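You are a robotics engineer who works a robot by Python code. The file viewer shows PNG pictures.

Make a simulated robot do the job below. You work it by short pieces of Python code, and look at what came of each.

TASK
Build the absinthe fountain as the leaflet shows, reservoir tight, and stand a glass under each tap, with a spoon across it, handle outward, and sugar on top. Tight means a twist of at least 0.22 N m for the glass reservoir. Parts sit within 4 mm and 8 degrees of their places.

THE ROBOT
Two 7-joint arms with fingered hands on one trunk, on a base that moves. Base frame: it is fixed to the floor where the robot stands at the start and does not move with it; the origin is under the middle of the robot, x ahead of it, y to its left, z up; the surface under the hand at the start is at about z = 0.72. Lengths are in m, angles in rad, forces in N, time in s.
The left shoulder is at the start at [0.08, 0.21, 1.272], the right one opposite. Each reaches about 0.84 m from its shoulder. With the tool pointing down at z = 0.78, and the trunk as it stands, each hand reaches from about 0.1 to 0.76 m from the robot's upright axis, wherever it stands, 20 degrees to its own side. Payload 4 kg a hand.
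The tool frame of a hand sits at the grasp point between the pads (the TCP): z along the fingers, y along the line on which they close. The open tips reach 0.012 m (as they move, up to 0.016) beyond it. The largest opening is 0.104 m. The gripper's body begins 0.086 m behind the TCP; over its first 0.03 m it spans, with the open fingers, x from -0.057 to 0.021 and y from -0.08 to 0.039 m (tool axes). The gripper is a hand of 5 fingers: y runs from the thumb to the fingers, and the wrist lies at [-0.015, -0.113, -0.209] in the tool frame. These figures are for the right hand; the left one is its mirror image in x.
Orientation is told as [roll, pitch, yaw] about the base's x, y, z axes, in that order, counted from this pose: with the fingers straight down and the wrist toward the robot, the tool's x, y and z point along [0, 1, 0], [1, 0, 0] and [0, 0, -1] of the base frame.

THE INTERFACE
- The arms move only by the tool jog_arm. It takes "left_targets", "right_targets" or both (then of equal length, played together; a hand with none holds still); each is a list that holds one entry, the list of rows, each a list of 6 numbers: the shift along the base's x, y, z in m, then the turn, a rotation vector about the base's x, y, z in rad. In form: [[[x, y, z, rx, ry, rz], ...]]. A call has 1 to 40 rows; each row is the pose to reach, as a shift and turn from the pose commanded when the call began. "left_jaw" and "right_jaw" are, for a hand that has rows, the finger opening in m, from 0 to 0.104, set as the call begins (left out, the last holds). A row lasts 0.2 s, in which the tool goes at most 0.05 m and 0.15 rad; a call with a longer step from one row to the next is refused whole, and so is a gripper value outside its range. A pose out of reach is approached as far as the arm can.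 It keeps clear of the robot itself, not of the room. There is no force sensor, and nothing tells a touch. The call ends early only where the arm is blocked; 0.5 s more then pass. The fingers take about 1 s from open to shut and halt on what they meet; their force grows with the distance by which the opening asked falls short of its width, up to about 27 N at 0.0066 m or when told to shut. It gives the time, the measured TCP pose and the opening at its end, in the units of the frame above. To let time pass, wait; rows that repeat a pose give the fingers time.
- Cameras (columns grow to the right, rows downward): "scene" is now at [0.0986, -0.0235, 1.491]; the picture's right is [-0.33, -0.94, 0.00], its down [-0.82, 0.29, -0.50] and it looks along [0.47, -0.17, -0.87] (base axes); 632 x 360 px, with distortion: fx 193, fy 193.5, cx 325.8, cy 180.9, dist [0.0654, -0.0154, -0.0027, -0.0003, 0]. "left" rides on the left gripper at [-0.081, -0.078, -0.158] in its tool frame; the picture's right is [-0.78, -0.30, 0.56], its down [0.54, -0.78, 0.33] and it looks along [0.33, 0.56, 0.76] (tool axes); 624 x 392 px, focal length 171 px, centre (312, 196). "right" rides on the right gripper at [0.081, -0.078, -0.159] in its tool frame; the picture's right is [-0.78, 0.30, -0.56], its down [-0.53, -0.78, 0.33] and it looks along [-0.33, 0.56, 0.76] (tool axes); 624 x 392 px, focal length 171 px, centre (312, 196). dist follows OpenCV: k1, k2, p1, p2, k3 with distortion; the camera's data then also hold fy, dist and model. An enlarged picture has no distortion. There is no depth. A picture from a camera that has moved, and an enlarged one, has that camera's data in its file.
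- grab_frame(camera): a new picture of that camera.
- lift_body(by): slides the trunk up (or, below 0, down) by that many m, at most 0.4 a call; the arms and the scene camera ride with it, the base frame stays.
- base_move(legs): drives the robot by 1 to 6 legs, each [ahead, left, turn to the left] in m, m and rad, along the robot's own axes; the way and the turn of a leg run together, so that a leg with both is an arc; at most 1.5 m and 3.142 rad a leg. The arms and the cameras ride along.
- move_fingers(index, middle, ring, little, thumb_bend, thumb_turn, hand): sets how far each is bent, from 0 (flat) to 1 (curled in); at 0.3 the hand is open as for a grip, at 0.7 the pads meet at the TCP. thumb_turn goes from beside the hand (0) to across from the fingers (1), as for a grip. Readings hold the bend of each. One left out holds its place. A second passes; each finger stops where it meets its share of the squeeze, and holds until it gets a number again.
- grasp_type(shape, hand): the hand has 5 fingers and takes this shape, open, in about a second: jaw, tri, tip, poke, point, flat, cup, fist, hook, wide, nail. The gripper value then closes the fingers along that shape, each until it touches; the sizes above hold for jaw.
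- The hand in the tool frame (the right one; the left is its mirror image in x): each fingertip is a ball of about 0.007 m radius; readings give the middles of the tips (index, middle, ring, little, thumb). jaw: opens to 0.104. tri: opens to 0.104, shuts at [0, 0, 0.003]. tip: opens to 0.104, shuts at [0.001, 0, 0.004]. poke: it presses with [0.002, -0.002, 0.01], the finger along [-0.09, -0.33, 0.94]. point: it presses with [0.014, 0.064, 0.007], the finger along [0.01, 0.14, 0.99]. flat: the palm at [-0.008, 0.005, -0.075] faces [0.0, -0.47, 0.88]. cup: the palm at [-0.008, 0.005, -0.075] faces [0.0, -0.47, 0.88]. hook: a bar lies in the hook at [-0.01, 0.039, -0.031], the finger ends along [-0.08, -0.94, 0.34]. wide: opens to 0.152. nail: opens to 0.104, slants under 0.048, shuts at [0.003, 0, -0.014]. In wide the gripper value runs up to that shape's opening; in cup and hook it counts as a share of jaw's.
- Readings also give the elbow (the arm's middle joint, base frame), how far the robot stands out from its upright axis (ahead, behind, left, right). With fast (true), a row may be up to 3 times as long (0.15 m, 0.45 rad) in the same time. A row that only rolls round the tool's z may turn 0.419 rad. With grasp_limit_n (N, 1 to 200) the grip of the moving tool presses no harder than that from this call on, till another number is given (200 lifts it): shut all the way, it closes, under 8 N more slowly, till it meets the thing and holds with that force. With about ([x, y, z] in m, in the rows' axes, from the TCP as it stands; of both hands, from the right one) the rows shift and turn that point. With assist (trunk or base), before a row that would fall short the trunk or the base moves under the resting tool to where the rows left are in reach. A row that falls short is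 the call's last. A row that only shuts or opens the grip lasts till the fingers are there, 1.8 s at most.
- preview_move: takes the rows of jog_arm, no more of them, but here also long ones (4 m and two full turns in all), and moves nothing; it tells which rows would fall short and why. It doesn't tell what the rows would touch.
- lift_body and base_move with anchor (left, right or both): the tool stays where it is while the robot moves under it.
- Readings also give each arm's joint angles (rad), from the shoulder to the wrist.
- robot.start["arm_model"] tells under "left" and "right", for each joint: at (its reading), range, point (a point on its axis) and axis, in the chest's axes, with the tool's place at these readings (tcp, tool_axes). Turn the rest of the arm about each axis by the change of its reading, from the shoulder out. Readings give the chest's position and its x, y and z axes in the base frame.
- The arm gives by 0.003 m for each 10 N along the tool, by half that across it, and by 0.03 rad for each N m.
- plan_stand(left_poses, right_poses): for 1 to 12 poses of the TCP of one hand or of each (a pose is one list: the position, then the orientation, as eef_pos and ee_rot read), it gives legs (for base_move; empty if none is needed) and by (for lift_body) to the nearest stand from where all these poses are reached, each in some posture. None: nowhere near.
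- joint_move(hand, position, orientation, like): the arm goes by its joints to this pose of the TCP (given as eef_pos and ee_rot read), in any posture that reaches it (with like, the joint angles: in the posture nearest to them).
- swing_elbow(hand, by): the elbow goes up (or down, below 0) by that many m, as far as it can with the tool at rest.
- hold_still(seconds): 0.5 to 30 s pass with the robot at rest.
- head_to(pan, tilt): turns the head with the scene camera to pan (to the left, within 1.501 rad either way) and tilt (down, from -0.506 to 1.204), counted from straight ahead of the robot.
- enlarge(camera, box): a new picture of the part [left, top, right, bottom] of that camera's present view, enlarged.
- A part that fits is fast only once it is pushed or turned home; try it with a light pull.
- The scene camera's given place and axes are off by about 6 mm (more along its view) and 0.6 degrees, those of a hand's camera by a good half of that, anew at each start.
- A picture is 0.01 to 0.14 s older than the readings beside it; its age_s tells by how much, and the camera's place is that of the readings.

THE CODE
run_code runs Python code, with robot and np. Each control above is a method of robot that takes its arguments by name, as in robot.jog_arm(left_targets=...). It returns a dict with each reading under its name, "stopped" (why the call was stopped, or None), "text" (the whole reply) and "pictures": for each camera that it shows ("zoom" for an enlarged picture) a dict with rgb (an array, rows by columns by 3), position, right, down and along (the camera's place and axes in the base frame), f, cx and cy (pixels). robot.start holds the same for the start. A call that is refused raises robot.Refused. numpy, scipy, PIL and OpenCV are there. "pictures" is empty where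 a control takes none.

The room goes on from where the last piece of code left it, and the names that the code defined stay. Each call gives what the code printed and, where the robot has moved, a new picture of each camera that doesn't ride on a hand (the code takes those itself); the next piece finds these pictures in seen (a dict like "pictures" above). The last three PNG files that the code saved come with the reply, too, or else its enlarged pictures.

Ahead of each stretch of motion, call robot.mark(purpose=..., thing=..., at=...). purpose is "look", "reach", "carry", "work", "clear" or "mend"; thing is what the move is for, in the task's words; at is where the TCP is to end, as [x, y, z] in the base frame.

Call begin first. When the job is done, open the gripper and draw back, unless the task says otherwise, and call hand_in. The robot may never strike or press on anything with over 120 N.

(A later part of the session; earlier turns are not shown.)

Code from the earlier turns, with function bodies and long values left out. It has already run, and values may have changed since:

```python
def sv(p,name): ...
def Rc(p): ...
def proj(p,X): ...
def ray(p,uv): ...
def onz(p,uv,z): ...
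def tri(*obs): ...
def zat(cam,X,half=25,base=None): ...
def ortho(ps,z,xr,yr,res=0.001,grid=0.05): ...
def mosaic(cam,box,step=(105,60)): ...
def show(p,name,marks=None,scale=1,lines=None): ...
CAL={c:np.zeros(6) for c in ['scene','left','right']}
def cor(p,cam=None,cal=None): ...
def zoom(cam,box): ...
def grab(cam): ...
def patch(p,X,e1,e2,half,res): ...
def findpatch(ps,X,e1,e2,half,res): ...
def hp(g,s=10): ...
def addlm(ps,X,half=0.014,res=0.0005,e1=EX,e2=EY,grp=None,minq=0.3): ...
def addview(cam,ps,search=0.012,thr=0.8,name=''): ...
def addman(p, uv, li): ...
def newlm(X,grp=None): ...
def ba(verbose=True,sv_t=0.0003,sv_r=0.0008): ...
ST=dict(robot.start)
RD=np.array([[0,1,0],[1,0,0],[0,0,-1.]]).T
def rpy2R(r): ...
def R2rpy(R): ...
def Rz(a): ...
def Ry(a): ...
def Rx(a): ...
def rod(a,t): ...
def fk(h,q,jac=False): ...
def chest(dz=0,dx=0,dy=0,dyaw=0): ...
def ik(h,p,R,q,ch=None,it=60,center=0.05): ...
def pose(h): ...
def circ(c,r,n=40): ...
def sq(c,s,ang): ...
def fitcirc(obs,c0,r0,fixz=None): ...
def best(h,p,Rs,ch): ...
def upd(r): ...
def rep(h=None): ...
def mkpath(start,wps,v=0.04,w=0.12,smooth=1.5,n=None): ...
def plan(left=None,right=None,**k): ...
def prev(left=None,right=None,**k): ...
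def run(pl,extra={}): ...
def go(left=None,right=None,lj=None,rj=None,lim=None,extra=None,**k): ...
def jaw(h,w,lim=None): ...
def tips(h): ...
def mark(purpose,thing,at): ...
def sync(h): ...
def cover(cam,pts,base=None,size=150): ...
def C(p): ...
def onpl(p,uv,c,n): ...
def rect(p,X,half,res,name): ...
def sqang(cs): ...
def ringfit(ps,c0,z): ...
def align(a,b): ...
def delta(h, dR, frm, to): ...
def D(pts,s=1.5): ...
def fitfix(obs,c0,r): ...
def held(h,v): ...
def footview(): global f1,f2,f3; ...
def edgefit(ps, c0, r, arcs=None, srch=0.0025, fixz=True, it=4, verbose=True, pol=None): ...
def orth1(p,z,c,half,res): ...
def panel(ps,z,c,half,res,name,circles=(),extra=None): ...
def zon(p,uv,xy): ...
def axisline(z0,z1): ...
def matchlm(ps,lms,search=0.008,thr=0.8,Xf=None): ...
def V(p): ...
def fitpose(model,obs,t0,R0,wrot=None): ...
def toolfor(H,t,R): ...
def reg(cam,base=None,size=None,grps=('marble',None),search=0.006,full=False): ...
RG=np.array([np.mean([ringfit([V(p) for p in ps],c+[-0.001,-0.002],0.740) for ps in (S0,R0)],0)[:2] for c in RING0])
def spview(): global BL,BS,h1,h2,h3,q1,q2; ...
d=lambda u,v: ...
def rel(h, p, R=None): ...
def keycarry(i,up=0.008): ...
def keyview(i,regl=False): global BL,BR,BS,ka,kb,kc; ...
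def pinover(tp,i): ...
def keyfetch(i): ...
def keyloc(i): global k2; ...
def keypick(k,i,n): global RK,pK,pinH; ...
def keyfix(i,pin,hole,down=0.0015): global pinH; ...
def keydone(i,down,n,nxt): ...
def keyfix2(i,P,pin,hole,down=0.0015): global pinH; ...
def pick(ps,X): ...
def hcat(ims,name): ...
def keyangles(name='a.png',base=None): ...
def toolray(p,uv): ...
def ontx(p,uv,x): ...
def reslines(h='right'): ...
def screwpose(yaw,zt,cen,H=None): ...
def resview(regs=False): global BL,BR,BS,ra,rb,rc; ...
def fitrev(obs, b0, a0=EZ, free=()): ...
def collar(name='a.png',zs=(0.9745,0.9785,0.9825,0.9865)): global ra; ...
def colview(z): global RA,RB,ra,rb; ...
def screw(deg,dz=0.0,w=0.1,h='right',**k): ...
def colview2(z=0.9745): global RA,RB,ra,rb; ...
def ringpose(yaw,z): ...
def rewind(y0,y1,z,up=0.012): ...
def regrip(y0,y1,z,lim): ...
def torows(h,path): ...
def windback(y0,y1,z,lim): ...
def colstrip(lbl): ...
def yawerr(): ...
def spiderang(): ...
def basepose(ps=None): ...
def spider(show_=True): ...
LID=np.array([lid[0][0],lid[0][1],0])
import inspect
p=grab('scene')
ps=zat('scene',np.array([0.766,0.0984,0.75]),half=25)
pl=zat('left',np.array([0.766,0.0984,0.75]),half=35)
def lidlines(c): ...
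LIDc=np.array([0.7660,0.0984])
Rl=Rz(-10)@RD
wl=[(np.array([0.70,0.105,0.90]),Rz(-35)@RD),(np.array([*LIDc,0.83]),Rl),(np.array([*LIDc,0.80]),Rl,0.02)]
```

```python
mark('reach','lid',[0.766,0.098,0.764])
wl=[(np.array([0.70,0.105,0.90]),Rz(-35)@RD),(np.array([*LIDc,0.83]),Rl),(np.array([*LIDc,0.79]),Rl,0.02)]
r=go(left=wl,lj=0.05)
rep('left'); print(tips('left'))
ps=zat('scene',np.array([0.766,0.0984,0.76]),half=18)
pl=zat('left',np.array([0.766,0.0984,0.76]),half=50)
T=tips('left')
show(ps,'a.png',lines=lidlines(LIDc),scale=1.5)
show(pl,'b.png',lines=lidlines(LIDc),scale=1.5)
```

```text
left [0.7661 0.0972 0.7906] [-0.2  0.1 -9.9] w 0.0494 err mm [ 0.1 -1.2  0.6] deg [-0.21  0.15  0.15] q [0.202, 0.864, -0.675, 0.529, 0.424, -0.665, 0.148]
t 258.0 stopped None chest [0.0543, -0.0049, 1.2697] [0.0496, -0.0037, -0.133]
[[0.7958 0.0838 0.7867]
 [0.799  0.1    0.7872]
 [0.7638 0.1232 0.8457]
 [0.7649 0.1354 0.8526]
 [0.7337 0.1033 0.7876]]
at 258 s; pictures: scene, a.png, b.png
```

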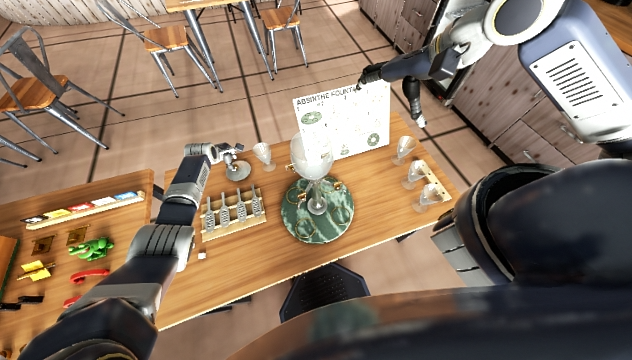

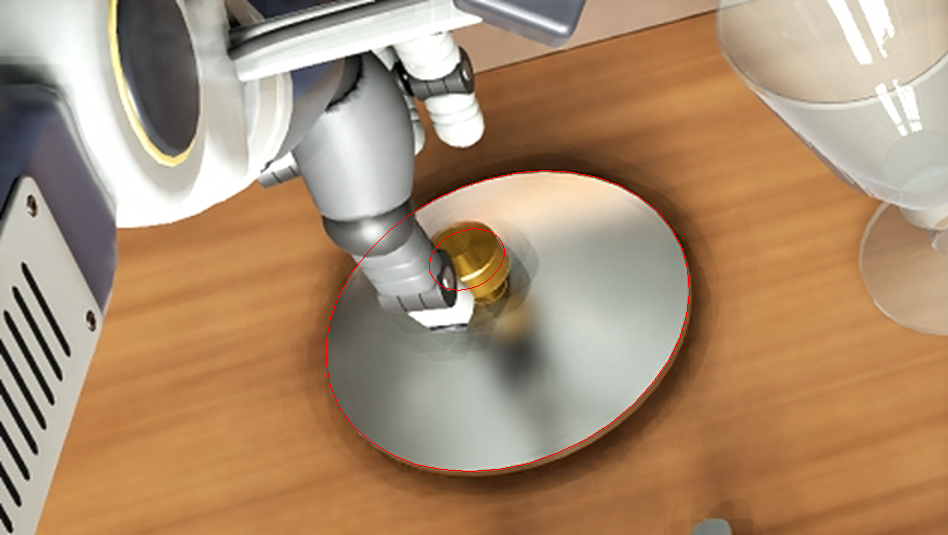

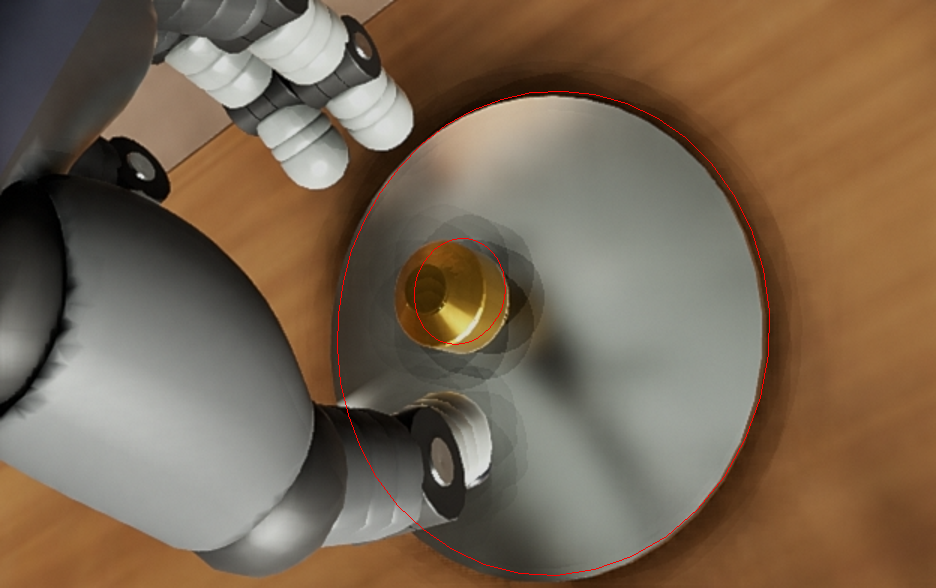

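```python
r=go(left=[(np.array([0.7657,0.0994,0.7640]),Rl,0.012)])
rep('left')
r=jaw('left',0.0,lim=14)
rep('left'); print(ST['left_fingertips']); print(tips('left'))
ps=zat('scene',np.array([0.766,0.0984,0.76]),half=18)
pl=zat('left',np.array([0.766,0.0984,0.76]),half=60)
show(ps,'a.png',lines=lidlines(LIDc),scale=1.5)
show(pl,'b.png',lines=lidlines(LIDc),scale=1.5)
```

```text
left [0.7667 0.0989 0.7642] [-0.2  0.1 -9.9] w 0.0494 err mm [ 1.  -0.5  0.2] deg [-0.21  0.15  0.15] q [0.155, 0.88, -0.658, 0.391, 0.461, -0.564, 0.108]
t 259.1 stopped None chest [0.0543, -0.0049, 1.2697] [0.0496, -0.0037, -0.133]
left [0.7667 0.0989 0.7637] [-0.1  0.1 -9.9] w 0.0138 err mm [ 1.  -0.5 -0.3] deg [-0.09  0.13  0.15] q [0.155, 0.88, -0.658, 0.391, 0.459, -0.562, 0.11]
t 261.8 stopped None chest [0.0545, -0.0049, 1.2697] [0.0496, -0.0037, -0.133]
[[-0.0094, 0.0128, 0.004], [0.0085, 0.0132, 0.0041], [0.0248, -0.0063, -0.064], [0.0362, -0.007, -0.0687], [0.0001, -0.0158, 0.0018]]
[[0.7777 0.0874 0.7597]
 [0.7812 0.105  0.7596]
 [0.7649 0.1245 0.8277]
 [0.7662 0.1359 0.8323]
 [0.7511 0.1017 0.7619]]
at 262 s; pictures: scene, a.png, b.png
```

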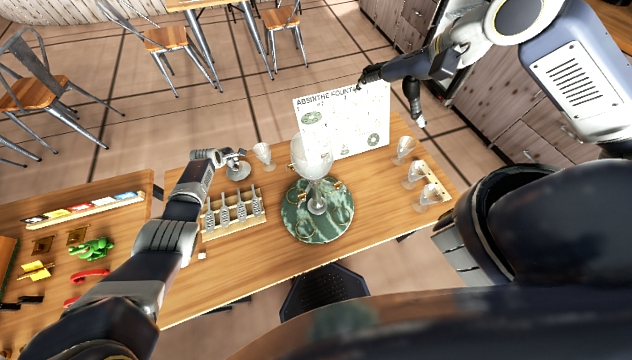

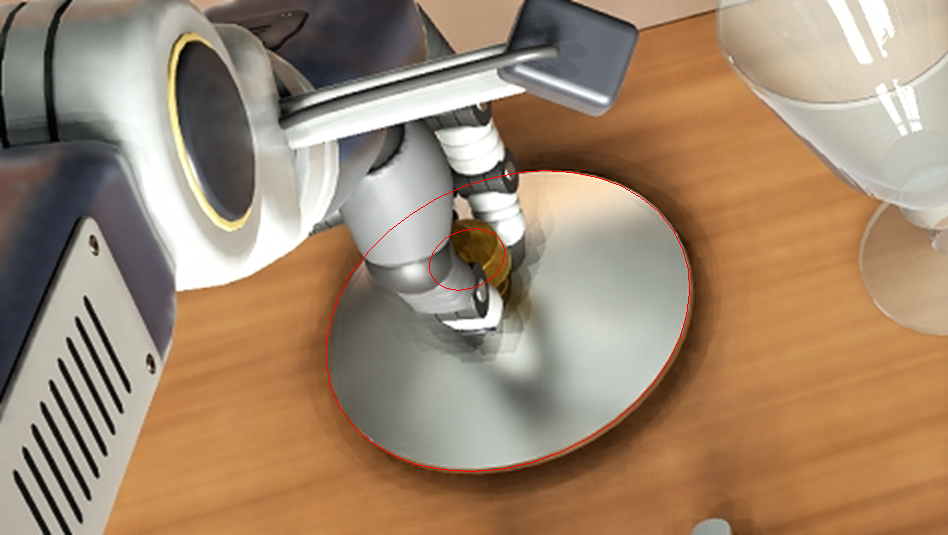

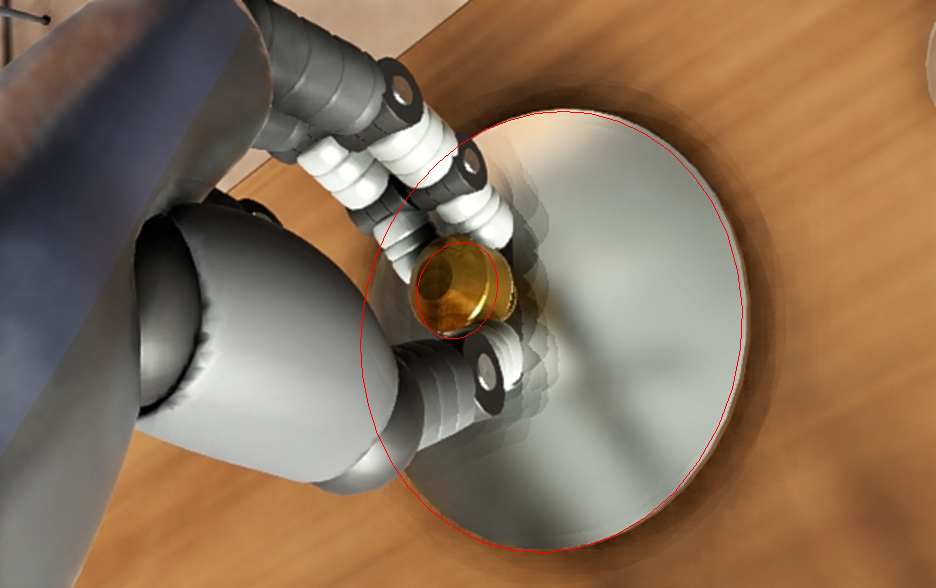

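```python
RIM=np.array([0.441,-0.1465,1.1247])
q0=np.array(ST['left_joint angles'])
for yaw in (-90,-75,-60,-45,-30):
    q=q0.copy()
    pa,_=pose('left')
    for s in np.linspace(0.1,1,10):
        q,e,m,_=ik('left',pa+(np.array([RIM[0],RIM[1],1.18])-pa)*s,Rz(-10+(yaw+10)*s)@RD,q,chest())
    print(yaw,np.round(q,2),np.round(e,4),round(m,2))
Rp=Rz(-65)@RD
wl=[(np.array([0.7657,0.0994,0.80]),Rl,0.02),(np.array([0.70,0.09,0.98]),Rz(-25)@RD),(np.array([0.56,0.01,1.185]),Rz(-50)@RD),(np.array([RIM[0],RIM[1],1.195]),Rp,0.03),(np.array([RIM[0],RIM[1],1.178]),Rp,0.012)]
_=prev(left=wl)
```

```text
-90 [ 0.22  1.55 -1.11  1.59  1.6  -1.39 -0.06] 0.0 0.61
-75 [ 0.23  1.59 -1.14  1.69  1.46 -1.38  0.28] 0.0 0.58
-60 [ 0.21  1.64 -1.18  1.75  1.33 -1.42  0.62] 0.0 0.52
-45 [ 0.17  1.71 -1.23  1.78  1.25 -1.51  0.95] 0.0 0.45
-30 [ 0.09  1.79 -1.3   1.76  1.22 -1.61  1.26] 0.0 0.37
23 rows: every row is in reach
left fingertips at the last pose, as now bent (base frame): [[0.438, -0.162, 1.175], [0.455, -0.154, 1.175], [0.461, -0.13, 1.242], [0.471, -0.125, 1.247], [0.434, -0.132, 1.176]]
at 262 s; pictures: scene
```

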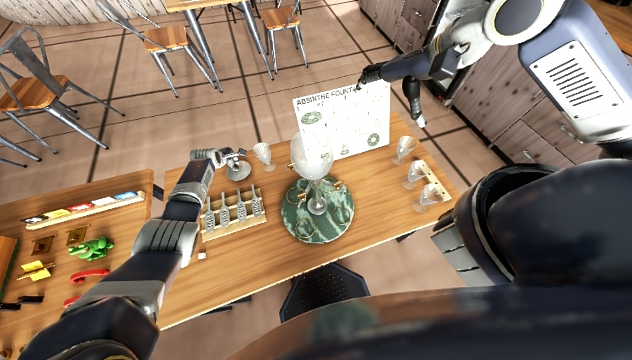

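```python
mark('carry','lid',[RIM[0],RIM[1],1.158])
pl0=pl
r=go(left=[(np.array([0.7647,0.0992,0.81]),Rl,0.02)])
rep('left'); print(ST['left_fingertips'])
pt,Rt=pose('left')
c=pt+np.array([-0.0007,-0.0005,0.732-0.7637])
ps=zat('scene',c,half=18)
pl=zat('left',c+[0,0,0.028],half=60)
L=[circ(c,0.055)]
show(ps,'a.png',lines=L,scale=1.5)
show(pl,'b.png',lines=L,scale=1.5)
```

```text
left [0.7667 0.0985 0.8096] [-0.1  0.1 -9.9] w 0.0138 err mm [ 2.  -0.7 -0.4] deg [-0.09  0.13  0.15] q [0.246, 0.857, -0.71, 0.632, 0.417, -0.74, 0.178]
t 262.9 stopped None chest [0.0553, -0.0028, 1.2682] [0.0496, -0.0037, -0.133]
[[-0.0088, 0.0128, 0.0037], [0.009, 0.0131, 0.0035], [0.0251, -0.0041, -0.0663], [0.0369, -0.0058, -0.0706], [-0.001, -0.0169, 0.0025]]
at 263 s; pictures: scene, a.png, b.png
```

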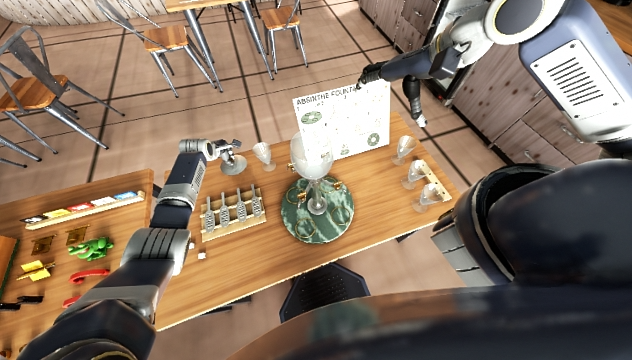

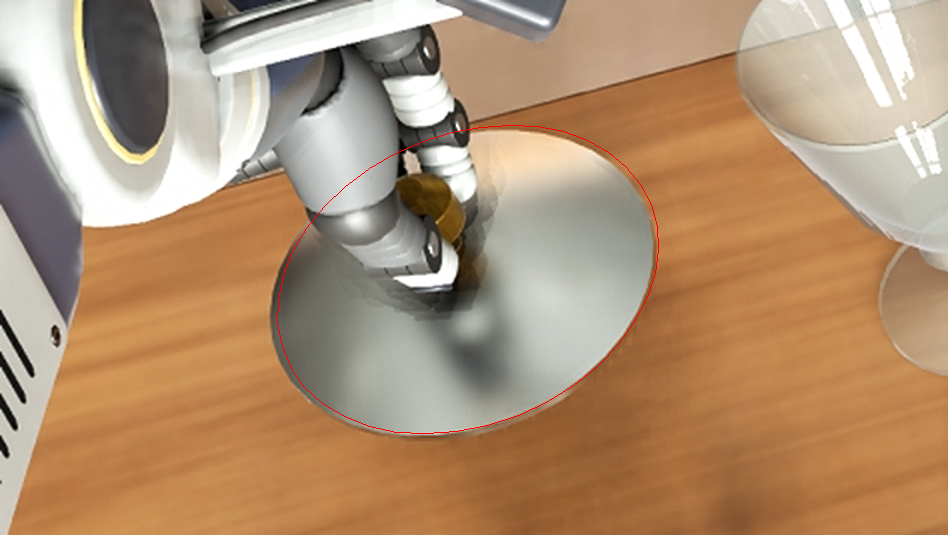

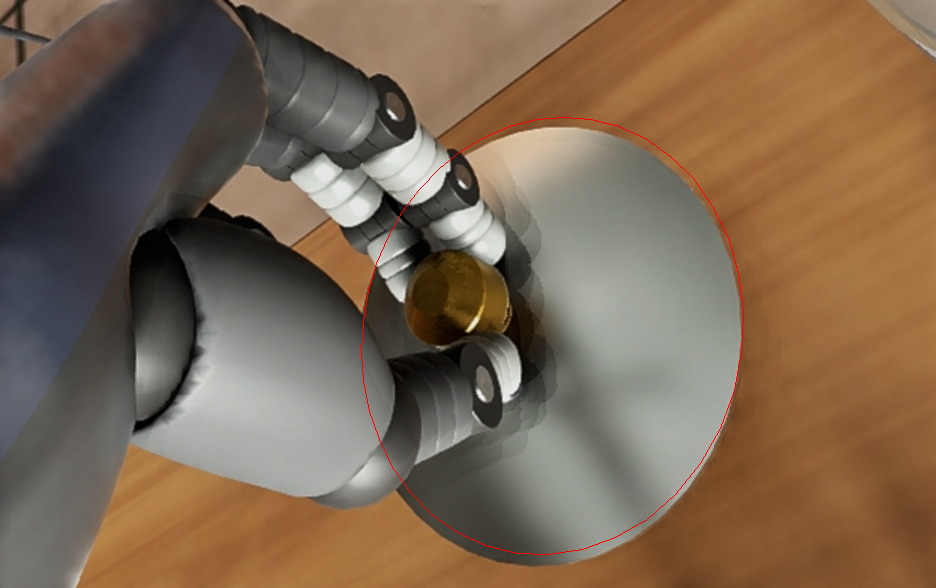

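```python
wl=[(np.array([0.70,0.09,0.98]),Rz(-25)@RD),(np.array([0.56,0.01,1.185]),Rz(-50)@RD),(np.array([RIM[0],RIM[1],1.195]),Rp,0.03),(np.array([RIM[0],RIM[1],1.178]),Rp,0.012)]
r=go(left=wl)
rep('left'); print(ST['left_fingertips'])
pt,Rt=pose('left')
c=pt+np.array([0,0,0.732-0.7637])
ps=zat('scene',c+[0,0,-0.01],half=38)
pr=zat('right',c+[0,0,-0.01],half=60)
pl=zat('left',c+[0,0,0.0],half=65)
L=[circ(c,0.055),circ(RIM,0.0515)]
show(ps,'a.png',lines=L,scale=1.5)
show(pr,'b.png',lines=L,scale=1.5)
show(pl,'c.png',lines=L,scale=1.5)
```

```text
left [ 0.4423 -0.1473  1.1798] [ -0.3  -0.1 -64.7] w 0.0129 err mm [ 1.3 -0.8  1.8] deg [-0.2   0.29  0.31] q [0.051, 1.337, -0.86, 1.737, 1.086, -1.714, 0.405]
t 268.2 stopped None chest [0.0527, -0.005, 1.2696] [0.0496, -0.0037, -0.133]
[[-0.0089, 0.0129, 0.0045], [0.0091, 0.0129, 0.004], [0.0251, -0.0041, -0.0663], [0.0369, -0.0058, -0.0706], [0.0013, -0.0162, 0.0034]]
at 268 s; pictures: scene, a.png, b.png, c.png
```

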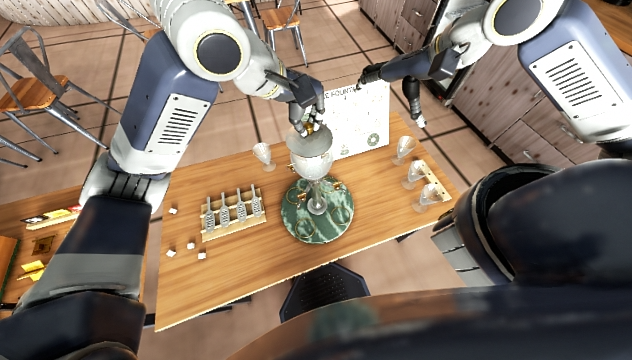

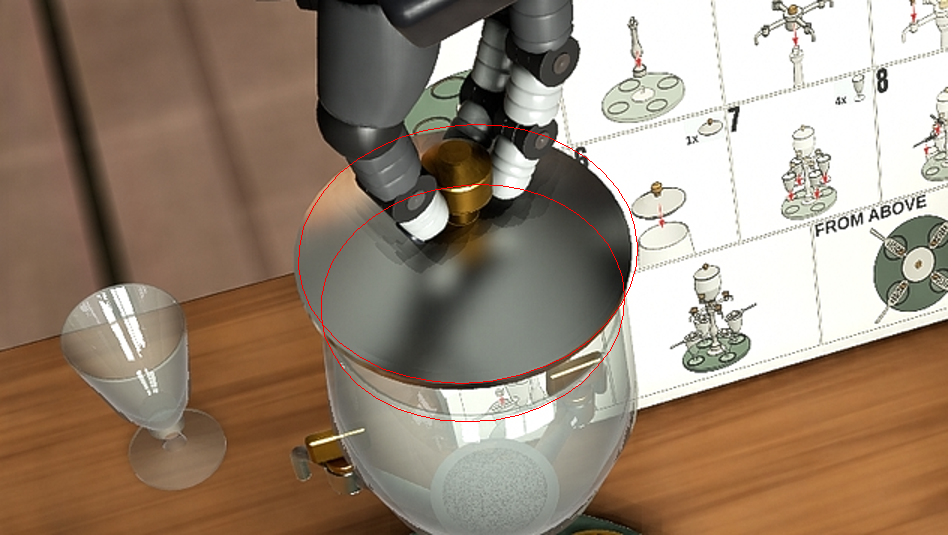

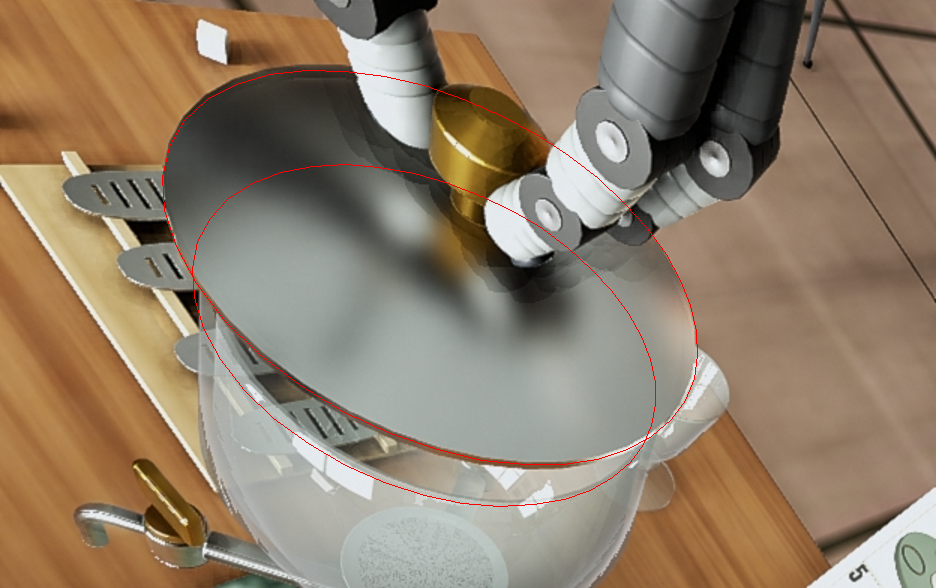

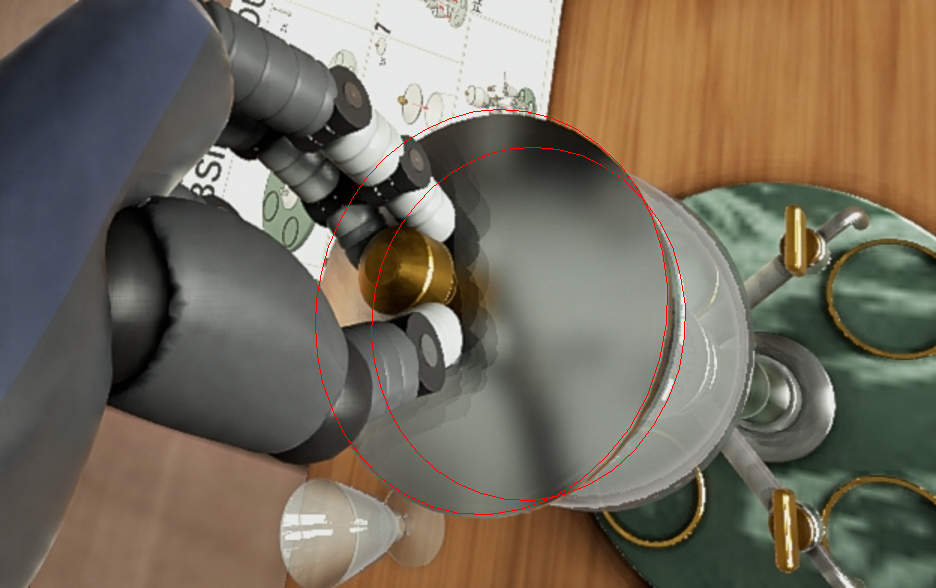

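```python
tg=np.array([RIM[0]-0.0015,RIM[1]-0.0003,1.1595])
r=go(left=[(tg+[0,0,0.010],Rp,0.006),(tg,Rp,0.004)])
rep('left'); print(ST['left_fingertips'])
pt,Rt=pose('left')
c=pt+np.array([0,0,0.732-0.7637])
ps=zat('scene',c+[0,0,-0.0],half=32)
pr=zat('right',c+[0,0,-0.0],half=55)
pl=zat('left',c+[0,0,0.0],half=65)
L=[circ(RIM+[0,0,0.002],0.055)]
show(ps,'a.png',lines=L,scale=1.5)
show(pr,'b.png',lines=L,scale=1.5)
show(pl,'c.png',lines=L,scale=1.5)
```

```text
left [ 0.4408 -0.145   1.1606] [ -0.3  -0.1 -64.7] w 0.0127 err mm [1.3 1.8 1.1] deg [-0.2   0.29  0.31] q [0.068, 1.285, -0.89, 1.768, 1.051, -1.689, 0.401]
t 269.7 stopped None chest [0.0528, -0.0052, 1.2696] [0.0496, -0.0037, -0.133]
[[-0.0089, 0.0129, 0.0045], [0.0088, 0.0124, 0.0032], [0.0251, -0.0041, -0.0663], [0.0369, -0.0058, -0.0706], [0.0002, -0.0158, 0.003]]
at 270 s; pictures: scene, a.png, b.png, c.png
```

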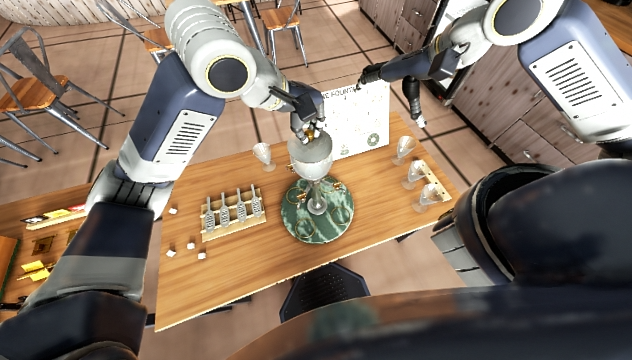

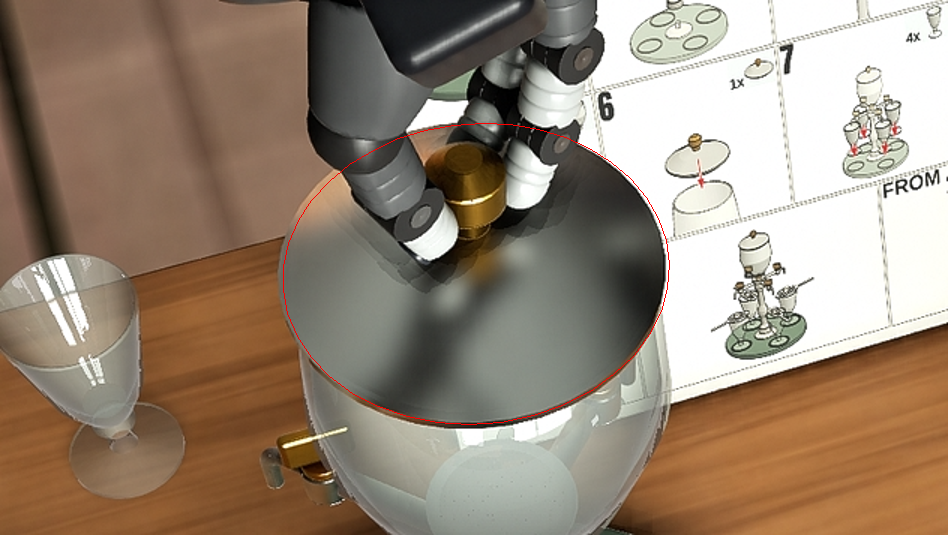

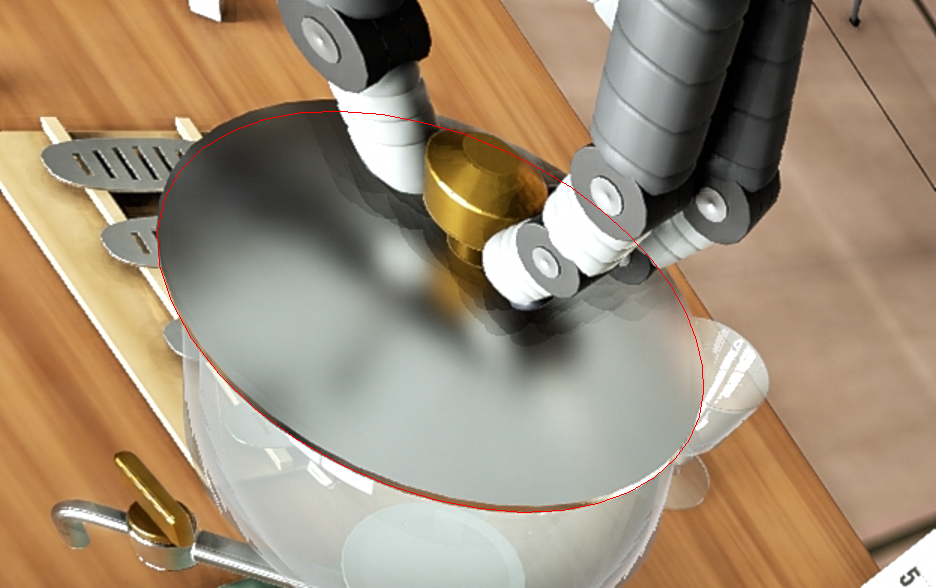

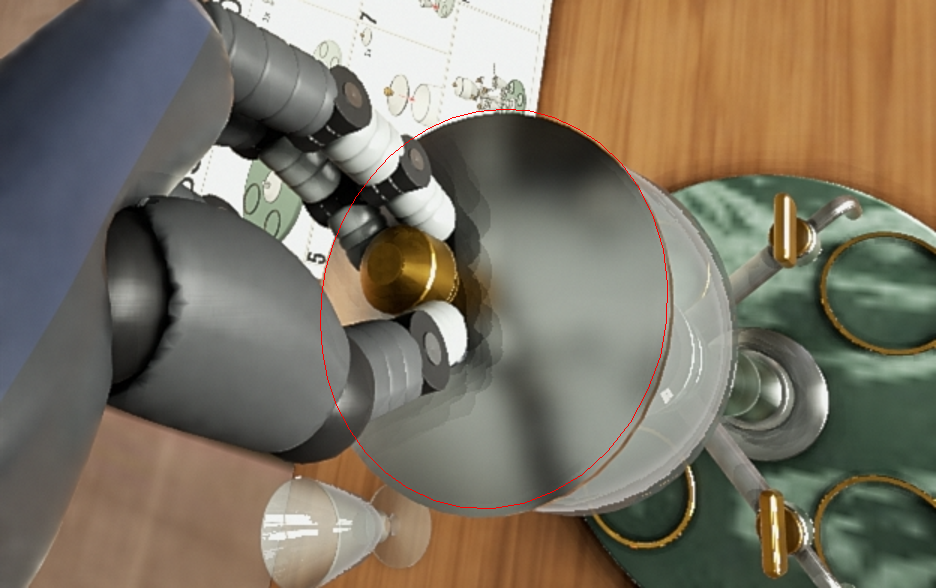

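```python
tg2=tg+np.array([0.0,-0.0008,-0.003])
r=go(left=[(tg2,Rp,0.003)])
rep('left')
pr1=zat('right',RIM+[0,0,0.002],half=55)
mark('clear','lid',[RIM[0],RIM[1],1.20])
r=jaw('left',0.05)
rep('left')
ps=zat('scene',RIM+[0,0,0.002],half=32)
pr=zat('right',RIM+[0,0,0.002],half=55)
L=[circ(RIM+[0,0,0.002],0.055)]
show(ps,'a.png',lines=L,scale=1.5)
show(pr1,'b.png',lines=L,scale=1.5)
show(pr,'c.png',lines=L,scale=1.5)
```

```text
left [ 0.4399 -0.1469  1.1583] [ -0.3  -0.1 -64.6] w 0.0126 err mm [0.4 0.7 1.8] deg [-0.17  0.23  0.37] q [0.063, 1.281, -0.895, 1.765, 1.044, -1.682, 0.401]
t 270.8 stopped None chest [0.0526, -0.0047, 1.2696] [0.0496, -0.0037, -0.133]
left [ 0.4401 -0.1486  1.1569] [ -0.3   0.  -64.9] w 0.0495 err mm [ 0.6 -1.   0.4] deg [-0.12  0.26  0.08] q [0.065, 1.274, -0.899, 1.768, 1.04, -1.681, 0.403]
t 272.7 stopped None chest [0.0526, -0.005, 1.2696] [0.0496, -0.0037, -0.133]
at 273 s; pictures: scene, a.png, b.png, c.png
```

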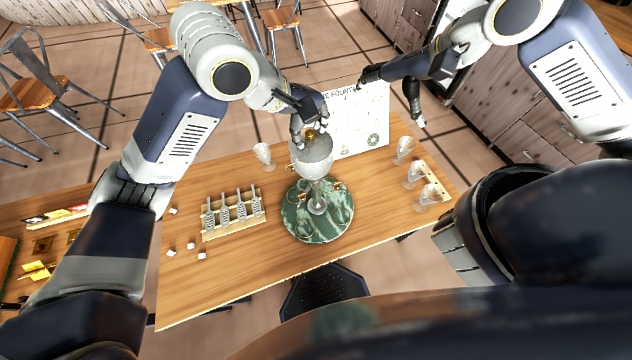

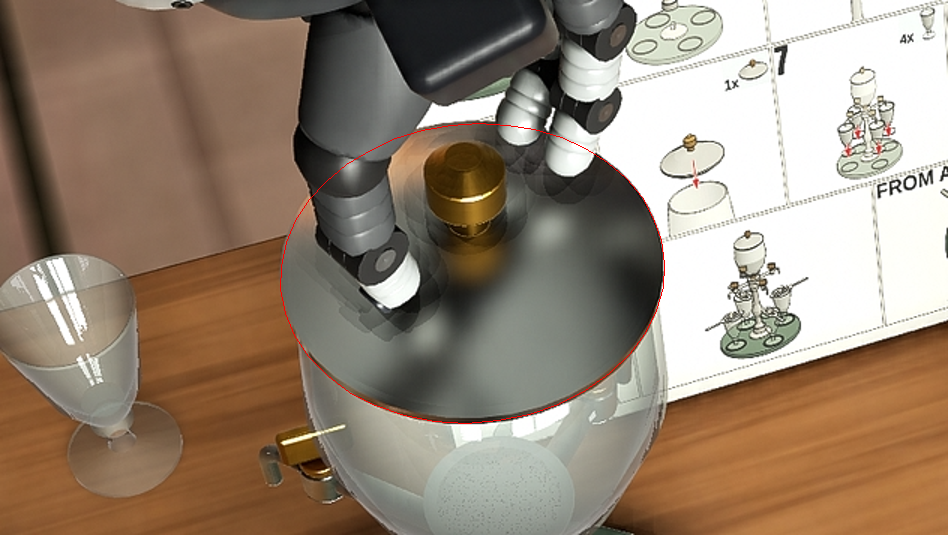

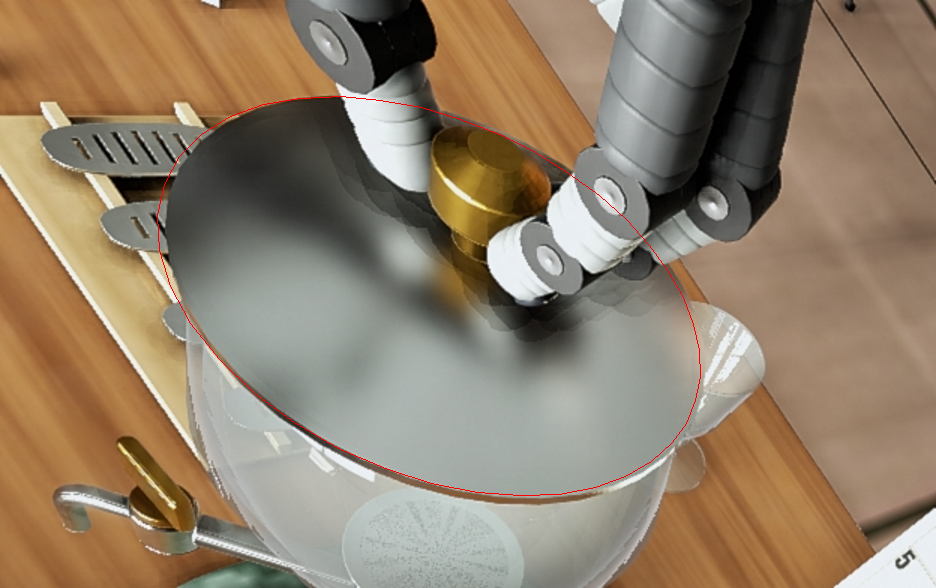

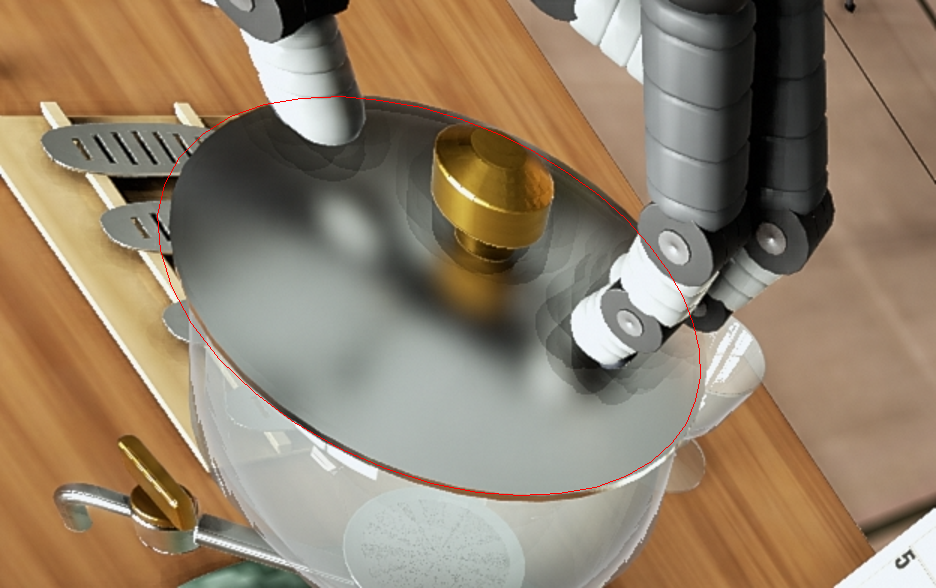

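```python
GL={'A':np.array([0.732,-0.0347]),'B':np.array([0.356,-0.557]),'C':np.array([0.251,-0.528]),'D':np.array([0.4795,-0.5945])}
def glines(c,z0=0.7228):
    return [circ(np.array([c[0],c[1],z0+0.1242]),0.0363),circ(np.array([c[0],c[1],z0+0.002]),0.032)]
pA=zat('scene',np.array([*GL['A'],0.785]),half=20)
show(pA,'a.png',lines=glines(GL['A']),scale=1.5)
pB=zat('scene',np.array([*GL['B'],0.785]),half=44)
show(pB,'b.png',lines=sum([glines(GL[k]) for k in 'BCD'],[]),scale=1.5)
pB2=grab('right')
show(pB2,'c.png',lines=sum([glines(GL[k]) for k in 'ABCD'],[]),scale=2)
```

```text
at 273 s; pictures: a.png, b.png, c.png
```

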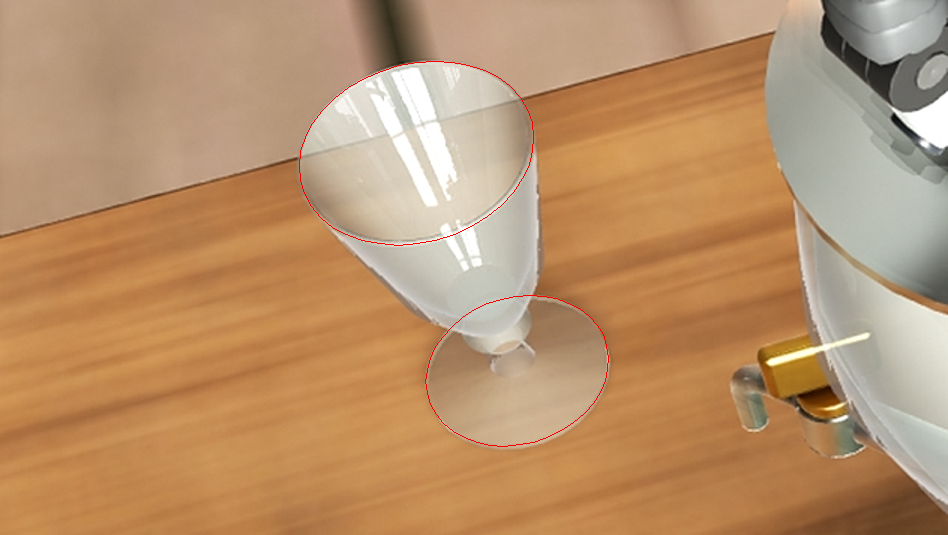

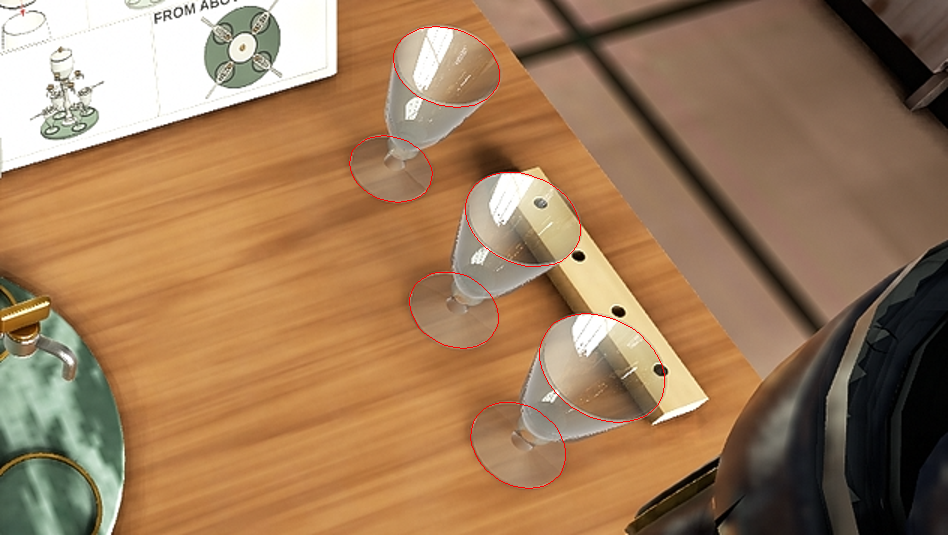

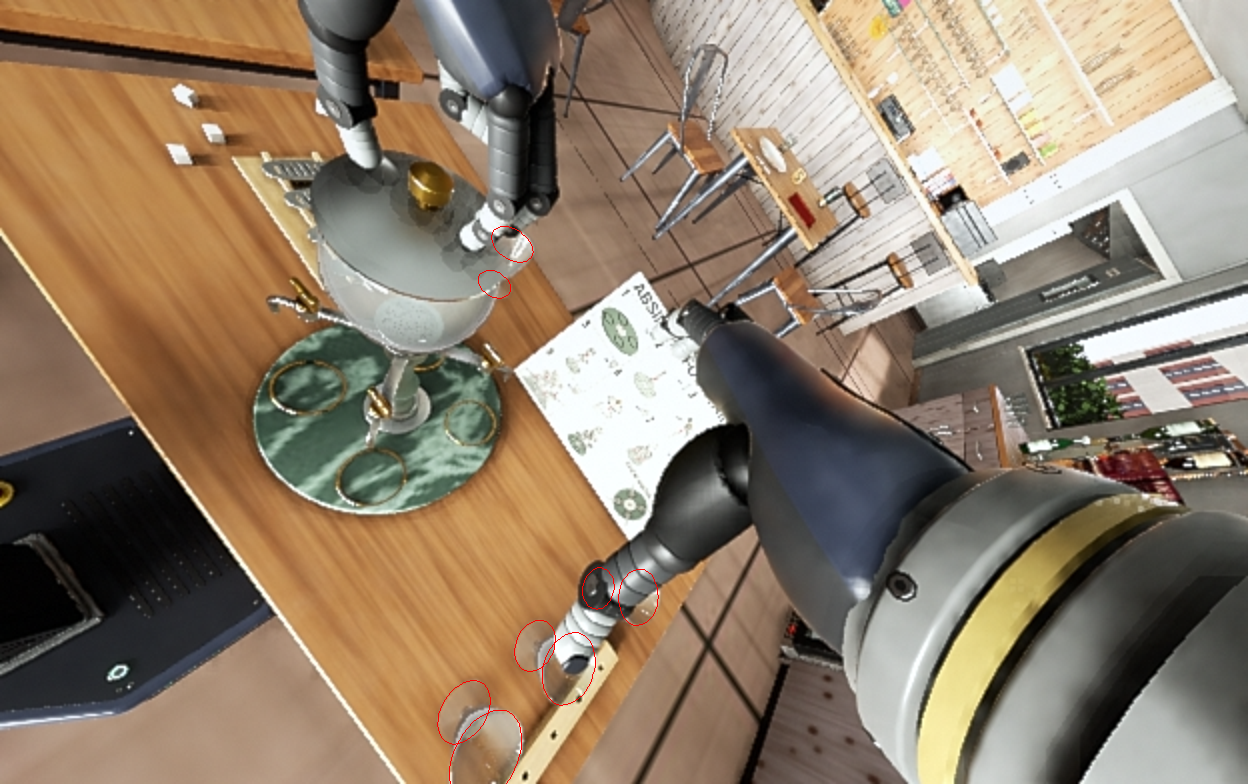

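```python
def rayaxis(p,uv,c):
    o,dv=ray(p,uv) if isinstance(ray(p,uv),tuple) else (np.array(p['position']),ray(p,uv))
    dv=np.array(dv).ravel()
    t=np.dot(np.array(c)-o[:2],dv[:2])/np.dot(dv[:2],dv[:2])
    X=o+t*dv
    return np.linalg.norm(X[:2]-c),X[2],o,dv
# draw candidate profile circles
prof=[(0.847,0.0363),(0.83,0.0335),(0.815,0.031),(0.80,0.028),(0.785,0.0245),(0.772,0.020)]
show(pA,'a.png',lines=[circ(np.array([*GL['A'],z]),r_) for z,r_ in prof],scale=1.5)
def Rside(h,psi,tau=20):
    ps_,ta=np.radians(psi),np.radians(tau)
    z=np.array([np.cos(ps_)*np.cos(ta),np.sin(ps_)*np.cos(ta),-np.sin(ta)])
    up=np.array([np.cos(ps_)*np.sin(ta),np.sin(ps_)*np.sin(ta),np.cos(ta)])
    x=up if h=='right' else -up
    y=np.cross(z,x)
    return np.column_stack([x,y,z])
def bestik(h,p,R,ch=None,seeds=None):
    out=[]
    S=seeds or [np.array(ST[h+'_joint angles'])]
    for q in S:
        q,e,m,J=ik(h,p,R,np.array(q,float),ch if ch is not None else chest(),it=150)
        out.append((e>1e-3,-m,q,e,J))
    out.sort(key=lambda t:(t[0],t[1]))
    return out[0][2],out[0][3],-out[0][1],out[0][4]
print(RG)
seedR=[[0.3,0.4,-0.2,1.7,0.3,-0.6,0.0],[0.3,0.4,-0.2,1.7,1.2,-0.6,-1.0],[0.3,0.4,-0.2,1.7,-1.2,-0.6,1.0],[0.8,0.8,-0.8,1.7,1.5,-1.0,1.0]]
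for nm,c,psis in (('C',GL['C'],(-30,-10,10,30)),('B',GL['B'],(-30,-10,10,30)),('D',GL['D'],(-30,-10,10,30))):
    for psi in psis:
        q,e,m,J=bestik('right',np.array([*c,0.82]),Rside('right',psi),seeds=seedR)
        print(nm,psi,np.round(q,2),round(e,4),round(m,2),'elbow',np.round(J[3],2),'wrist',np.round(J[5],2))
```

```text
[[ 0.5247 -0.0832]
 [ 0.3778 -0.0628]
 [ 0.3575 -0.2098]
 [ 0.5043 -0.2301]]
C -30 [ 0.79 -0.5   0.13  1.52  0.47  0.29  1.  ] 0.0 0.66 elbow [ 0.01 -0.09  1.02] wrist [ 0.13 -0.33  0.88]
C -10 [ 1.07 -0.36  0.3   1.45  1.84 -0.67 -0.63] 0.0 0.79 elbow [ 0.06 -0.11  1.  ] wrist [ 0.07 -0.38  0.88]
C 10 [ 0.61 -0.17  0.9   1.27  1.59 -1.12 -0.53] 0.0 0.88 elbow [ 0.07 -0.17  0.98] wrist [ 0.03 -0.45  0.88]
C 30 [-0.58 -0.43  1.66  1.02  1.91 -1.22 -0.62] 0.0 0.72 elbow [-0.02 -0.26  1.  ] wrist [ 0.02 -0.53  0.88]
B -30 [ 0.78 -0.24 -0.1   1.38  1.23  0.39  0.23] 0.0 0.92 elbow [ 0.04 -0.15  0.98] wrist [ 0.24 -0.36  0.88]
B -10 [ 0.01 -0.31  0.68  1.36 -0.02  0.17  1.57] 0.0 0.85 elbow [-0.   -0.2   0.99] wrist [ 0.18 -0.41  0.88]
B 10 [ 0.68 -0.02  0.59  1.21  1.54 -0.86 -0.48] 0.0 1.13 elbow [ 0.09 -0.2   0.97] wrist [ 0.14 -0.48  0.88]
B 30 [ 1.    0.27  0.53  0.94  1.21 -1.35 -0.57] 0.0 0.65 elbow [ 0.14 -0.28  0.98] wrist [ 0.12 -0.56  0.88]
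D -30 [ 0.78  0.17 -0.42  1.04  1.6   0.65  0.05] 0.0 1.0 elbow [ 0.11 -0.25  0.97] wrist [ 0.36 -0.4   0.88]
D -10 [-0.29  0.32  1.45  1.08  1.67 -0.31 -0.76] 0.0 1.05 elbow [ 0.19 -0.19  0.98] wrist [ 0.3  -0.45  0.88]
D 10 [ 0.72  0.24  0.3   0.95  1.57 -0.6  -0.51] 0.0 0.91 elbow [ 0.14 -0.26  0.97] wrist [ 0.26 -0.52  0.88]
D 30 [ 0.93  0.51  0.31  0.6   1.35 -1.04 -0.61] 0.0 0.56 elbow [ 0.17 -0.33  1.  ] wrist [ 0.25 -0.6   0.88]
at 273 s; pictures: a.png
```

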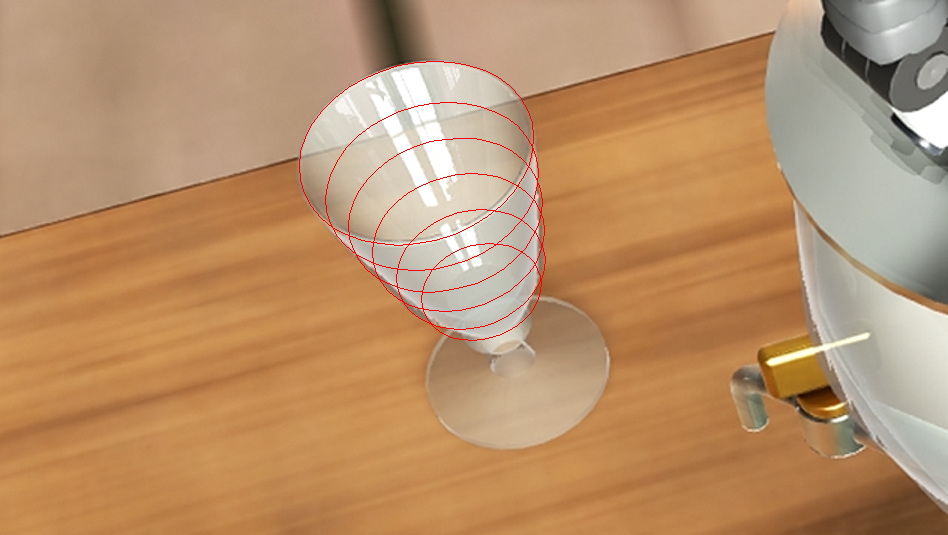

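```python
pt,Rt=pose('left')
def toolgrid(h,pts): 
    pt,Rt=pose(h); return np.array([pt+Rt@np.array(v) for v in pts])
Xc=pt+Rt@np.array([0.01,0.01,-0.045])
ps=zat('scene',Xc,half=32); pr=zat('right',Xc,half=75)
mk=list(tips('left'))
show(ps,'a.png',marks=mk,scale=1.5); show(pr,'b.png',marks=mk,scale=1.5)
```

```text
at 273 s; pictures: a.png, b.png
```

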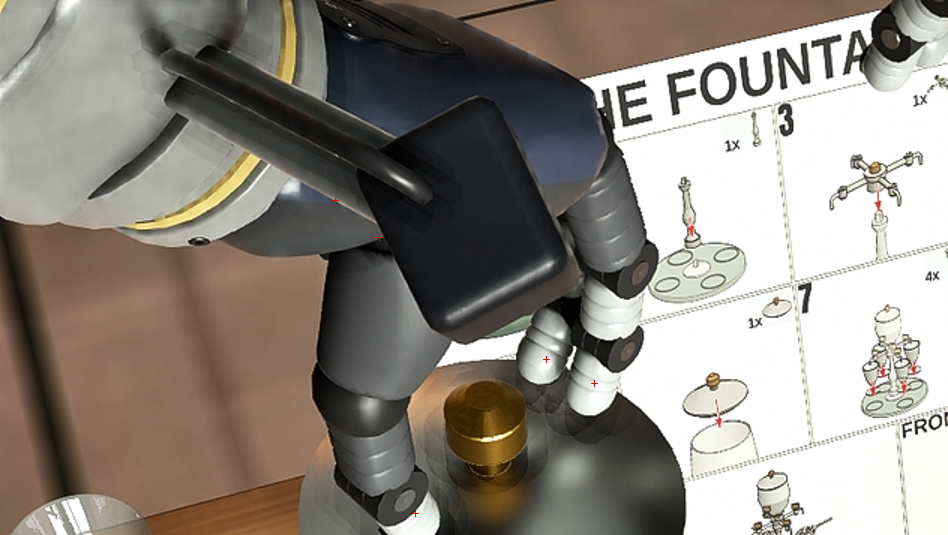

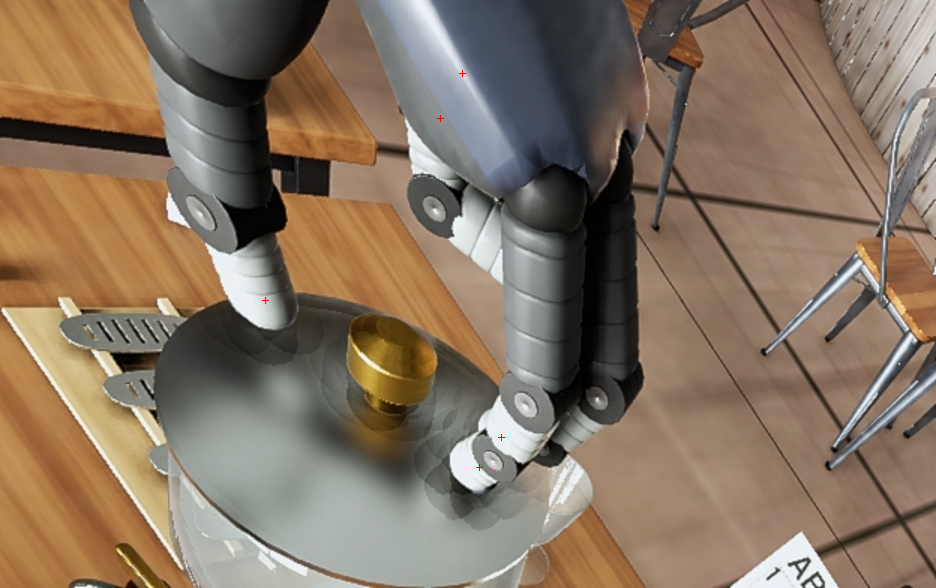

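```python
def onplane_tool(h,p,uv,xt):
    pt,Rt=pose(h)
    o=np.array(p['position']); dv=ray(p,uv)
    if isinstance(dv,tuple): o,dv=dv
    dv=np.array(dv).ravel()
    ol=Rt.T@(o-pt); dl=Rt.T@dv
    t=(xt-ol[0])/dl[0]
    return ol+t*dl
print(np.round(onplane_tool('left',pr,d(433,207),0.019),4), np.round(onplane_tool('left',pr,d(490,255),0.024),4), np.round(onplane_tool('left',pr,d(520,280),0.024),4))
print('index PIP',np.round(onplane_tool('left',pr,d(526,404),-0.016),4),'DIP',np.round(onplane_tool('left',pr,d(492,461),-0.015),4),'MCP',np.round(onplane_tool('left',pr,d(543,205),-0.009),4))
print('thumb IP',np.round(onplane_tool('left',pr,d(199,213),-0.008),4))
print(ST['left_fingertips'])
```

```text
[ 0.019  -0.0025 -0.0396] [ 0.024   0.0116 -0.0352] [ 0.024   0.0205 -0.0348]
index PIP [-0.016   0.0399 -0.0341] DIP [-0.015   0.0365 -0.0084] MCP [-0.009   0.0286 -0.0757]
thumb IP [-0.008  -0.0422 -0.0172]
[[-0.0087, 0.0325, 0.0037], [0.0083, 0.0323, 0.0045], [0.0251, -0.0064, -0.056], [0.0369, -0.0078, -0.0619], [-0.0001, -0.0324, 0.003]]
at 273 s; pictures: none, as the robot has not moved
```

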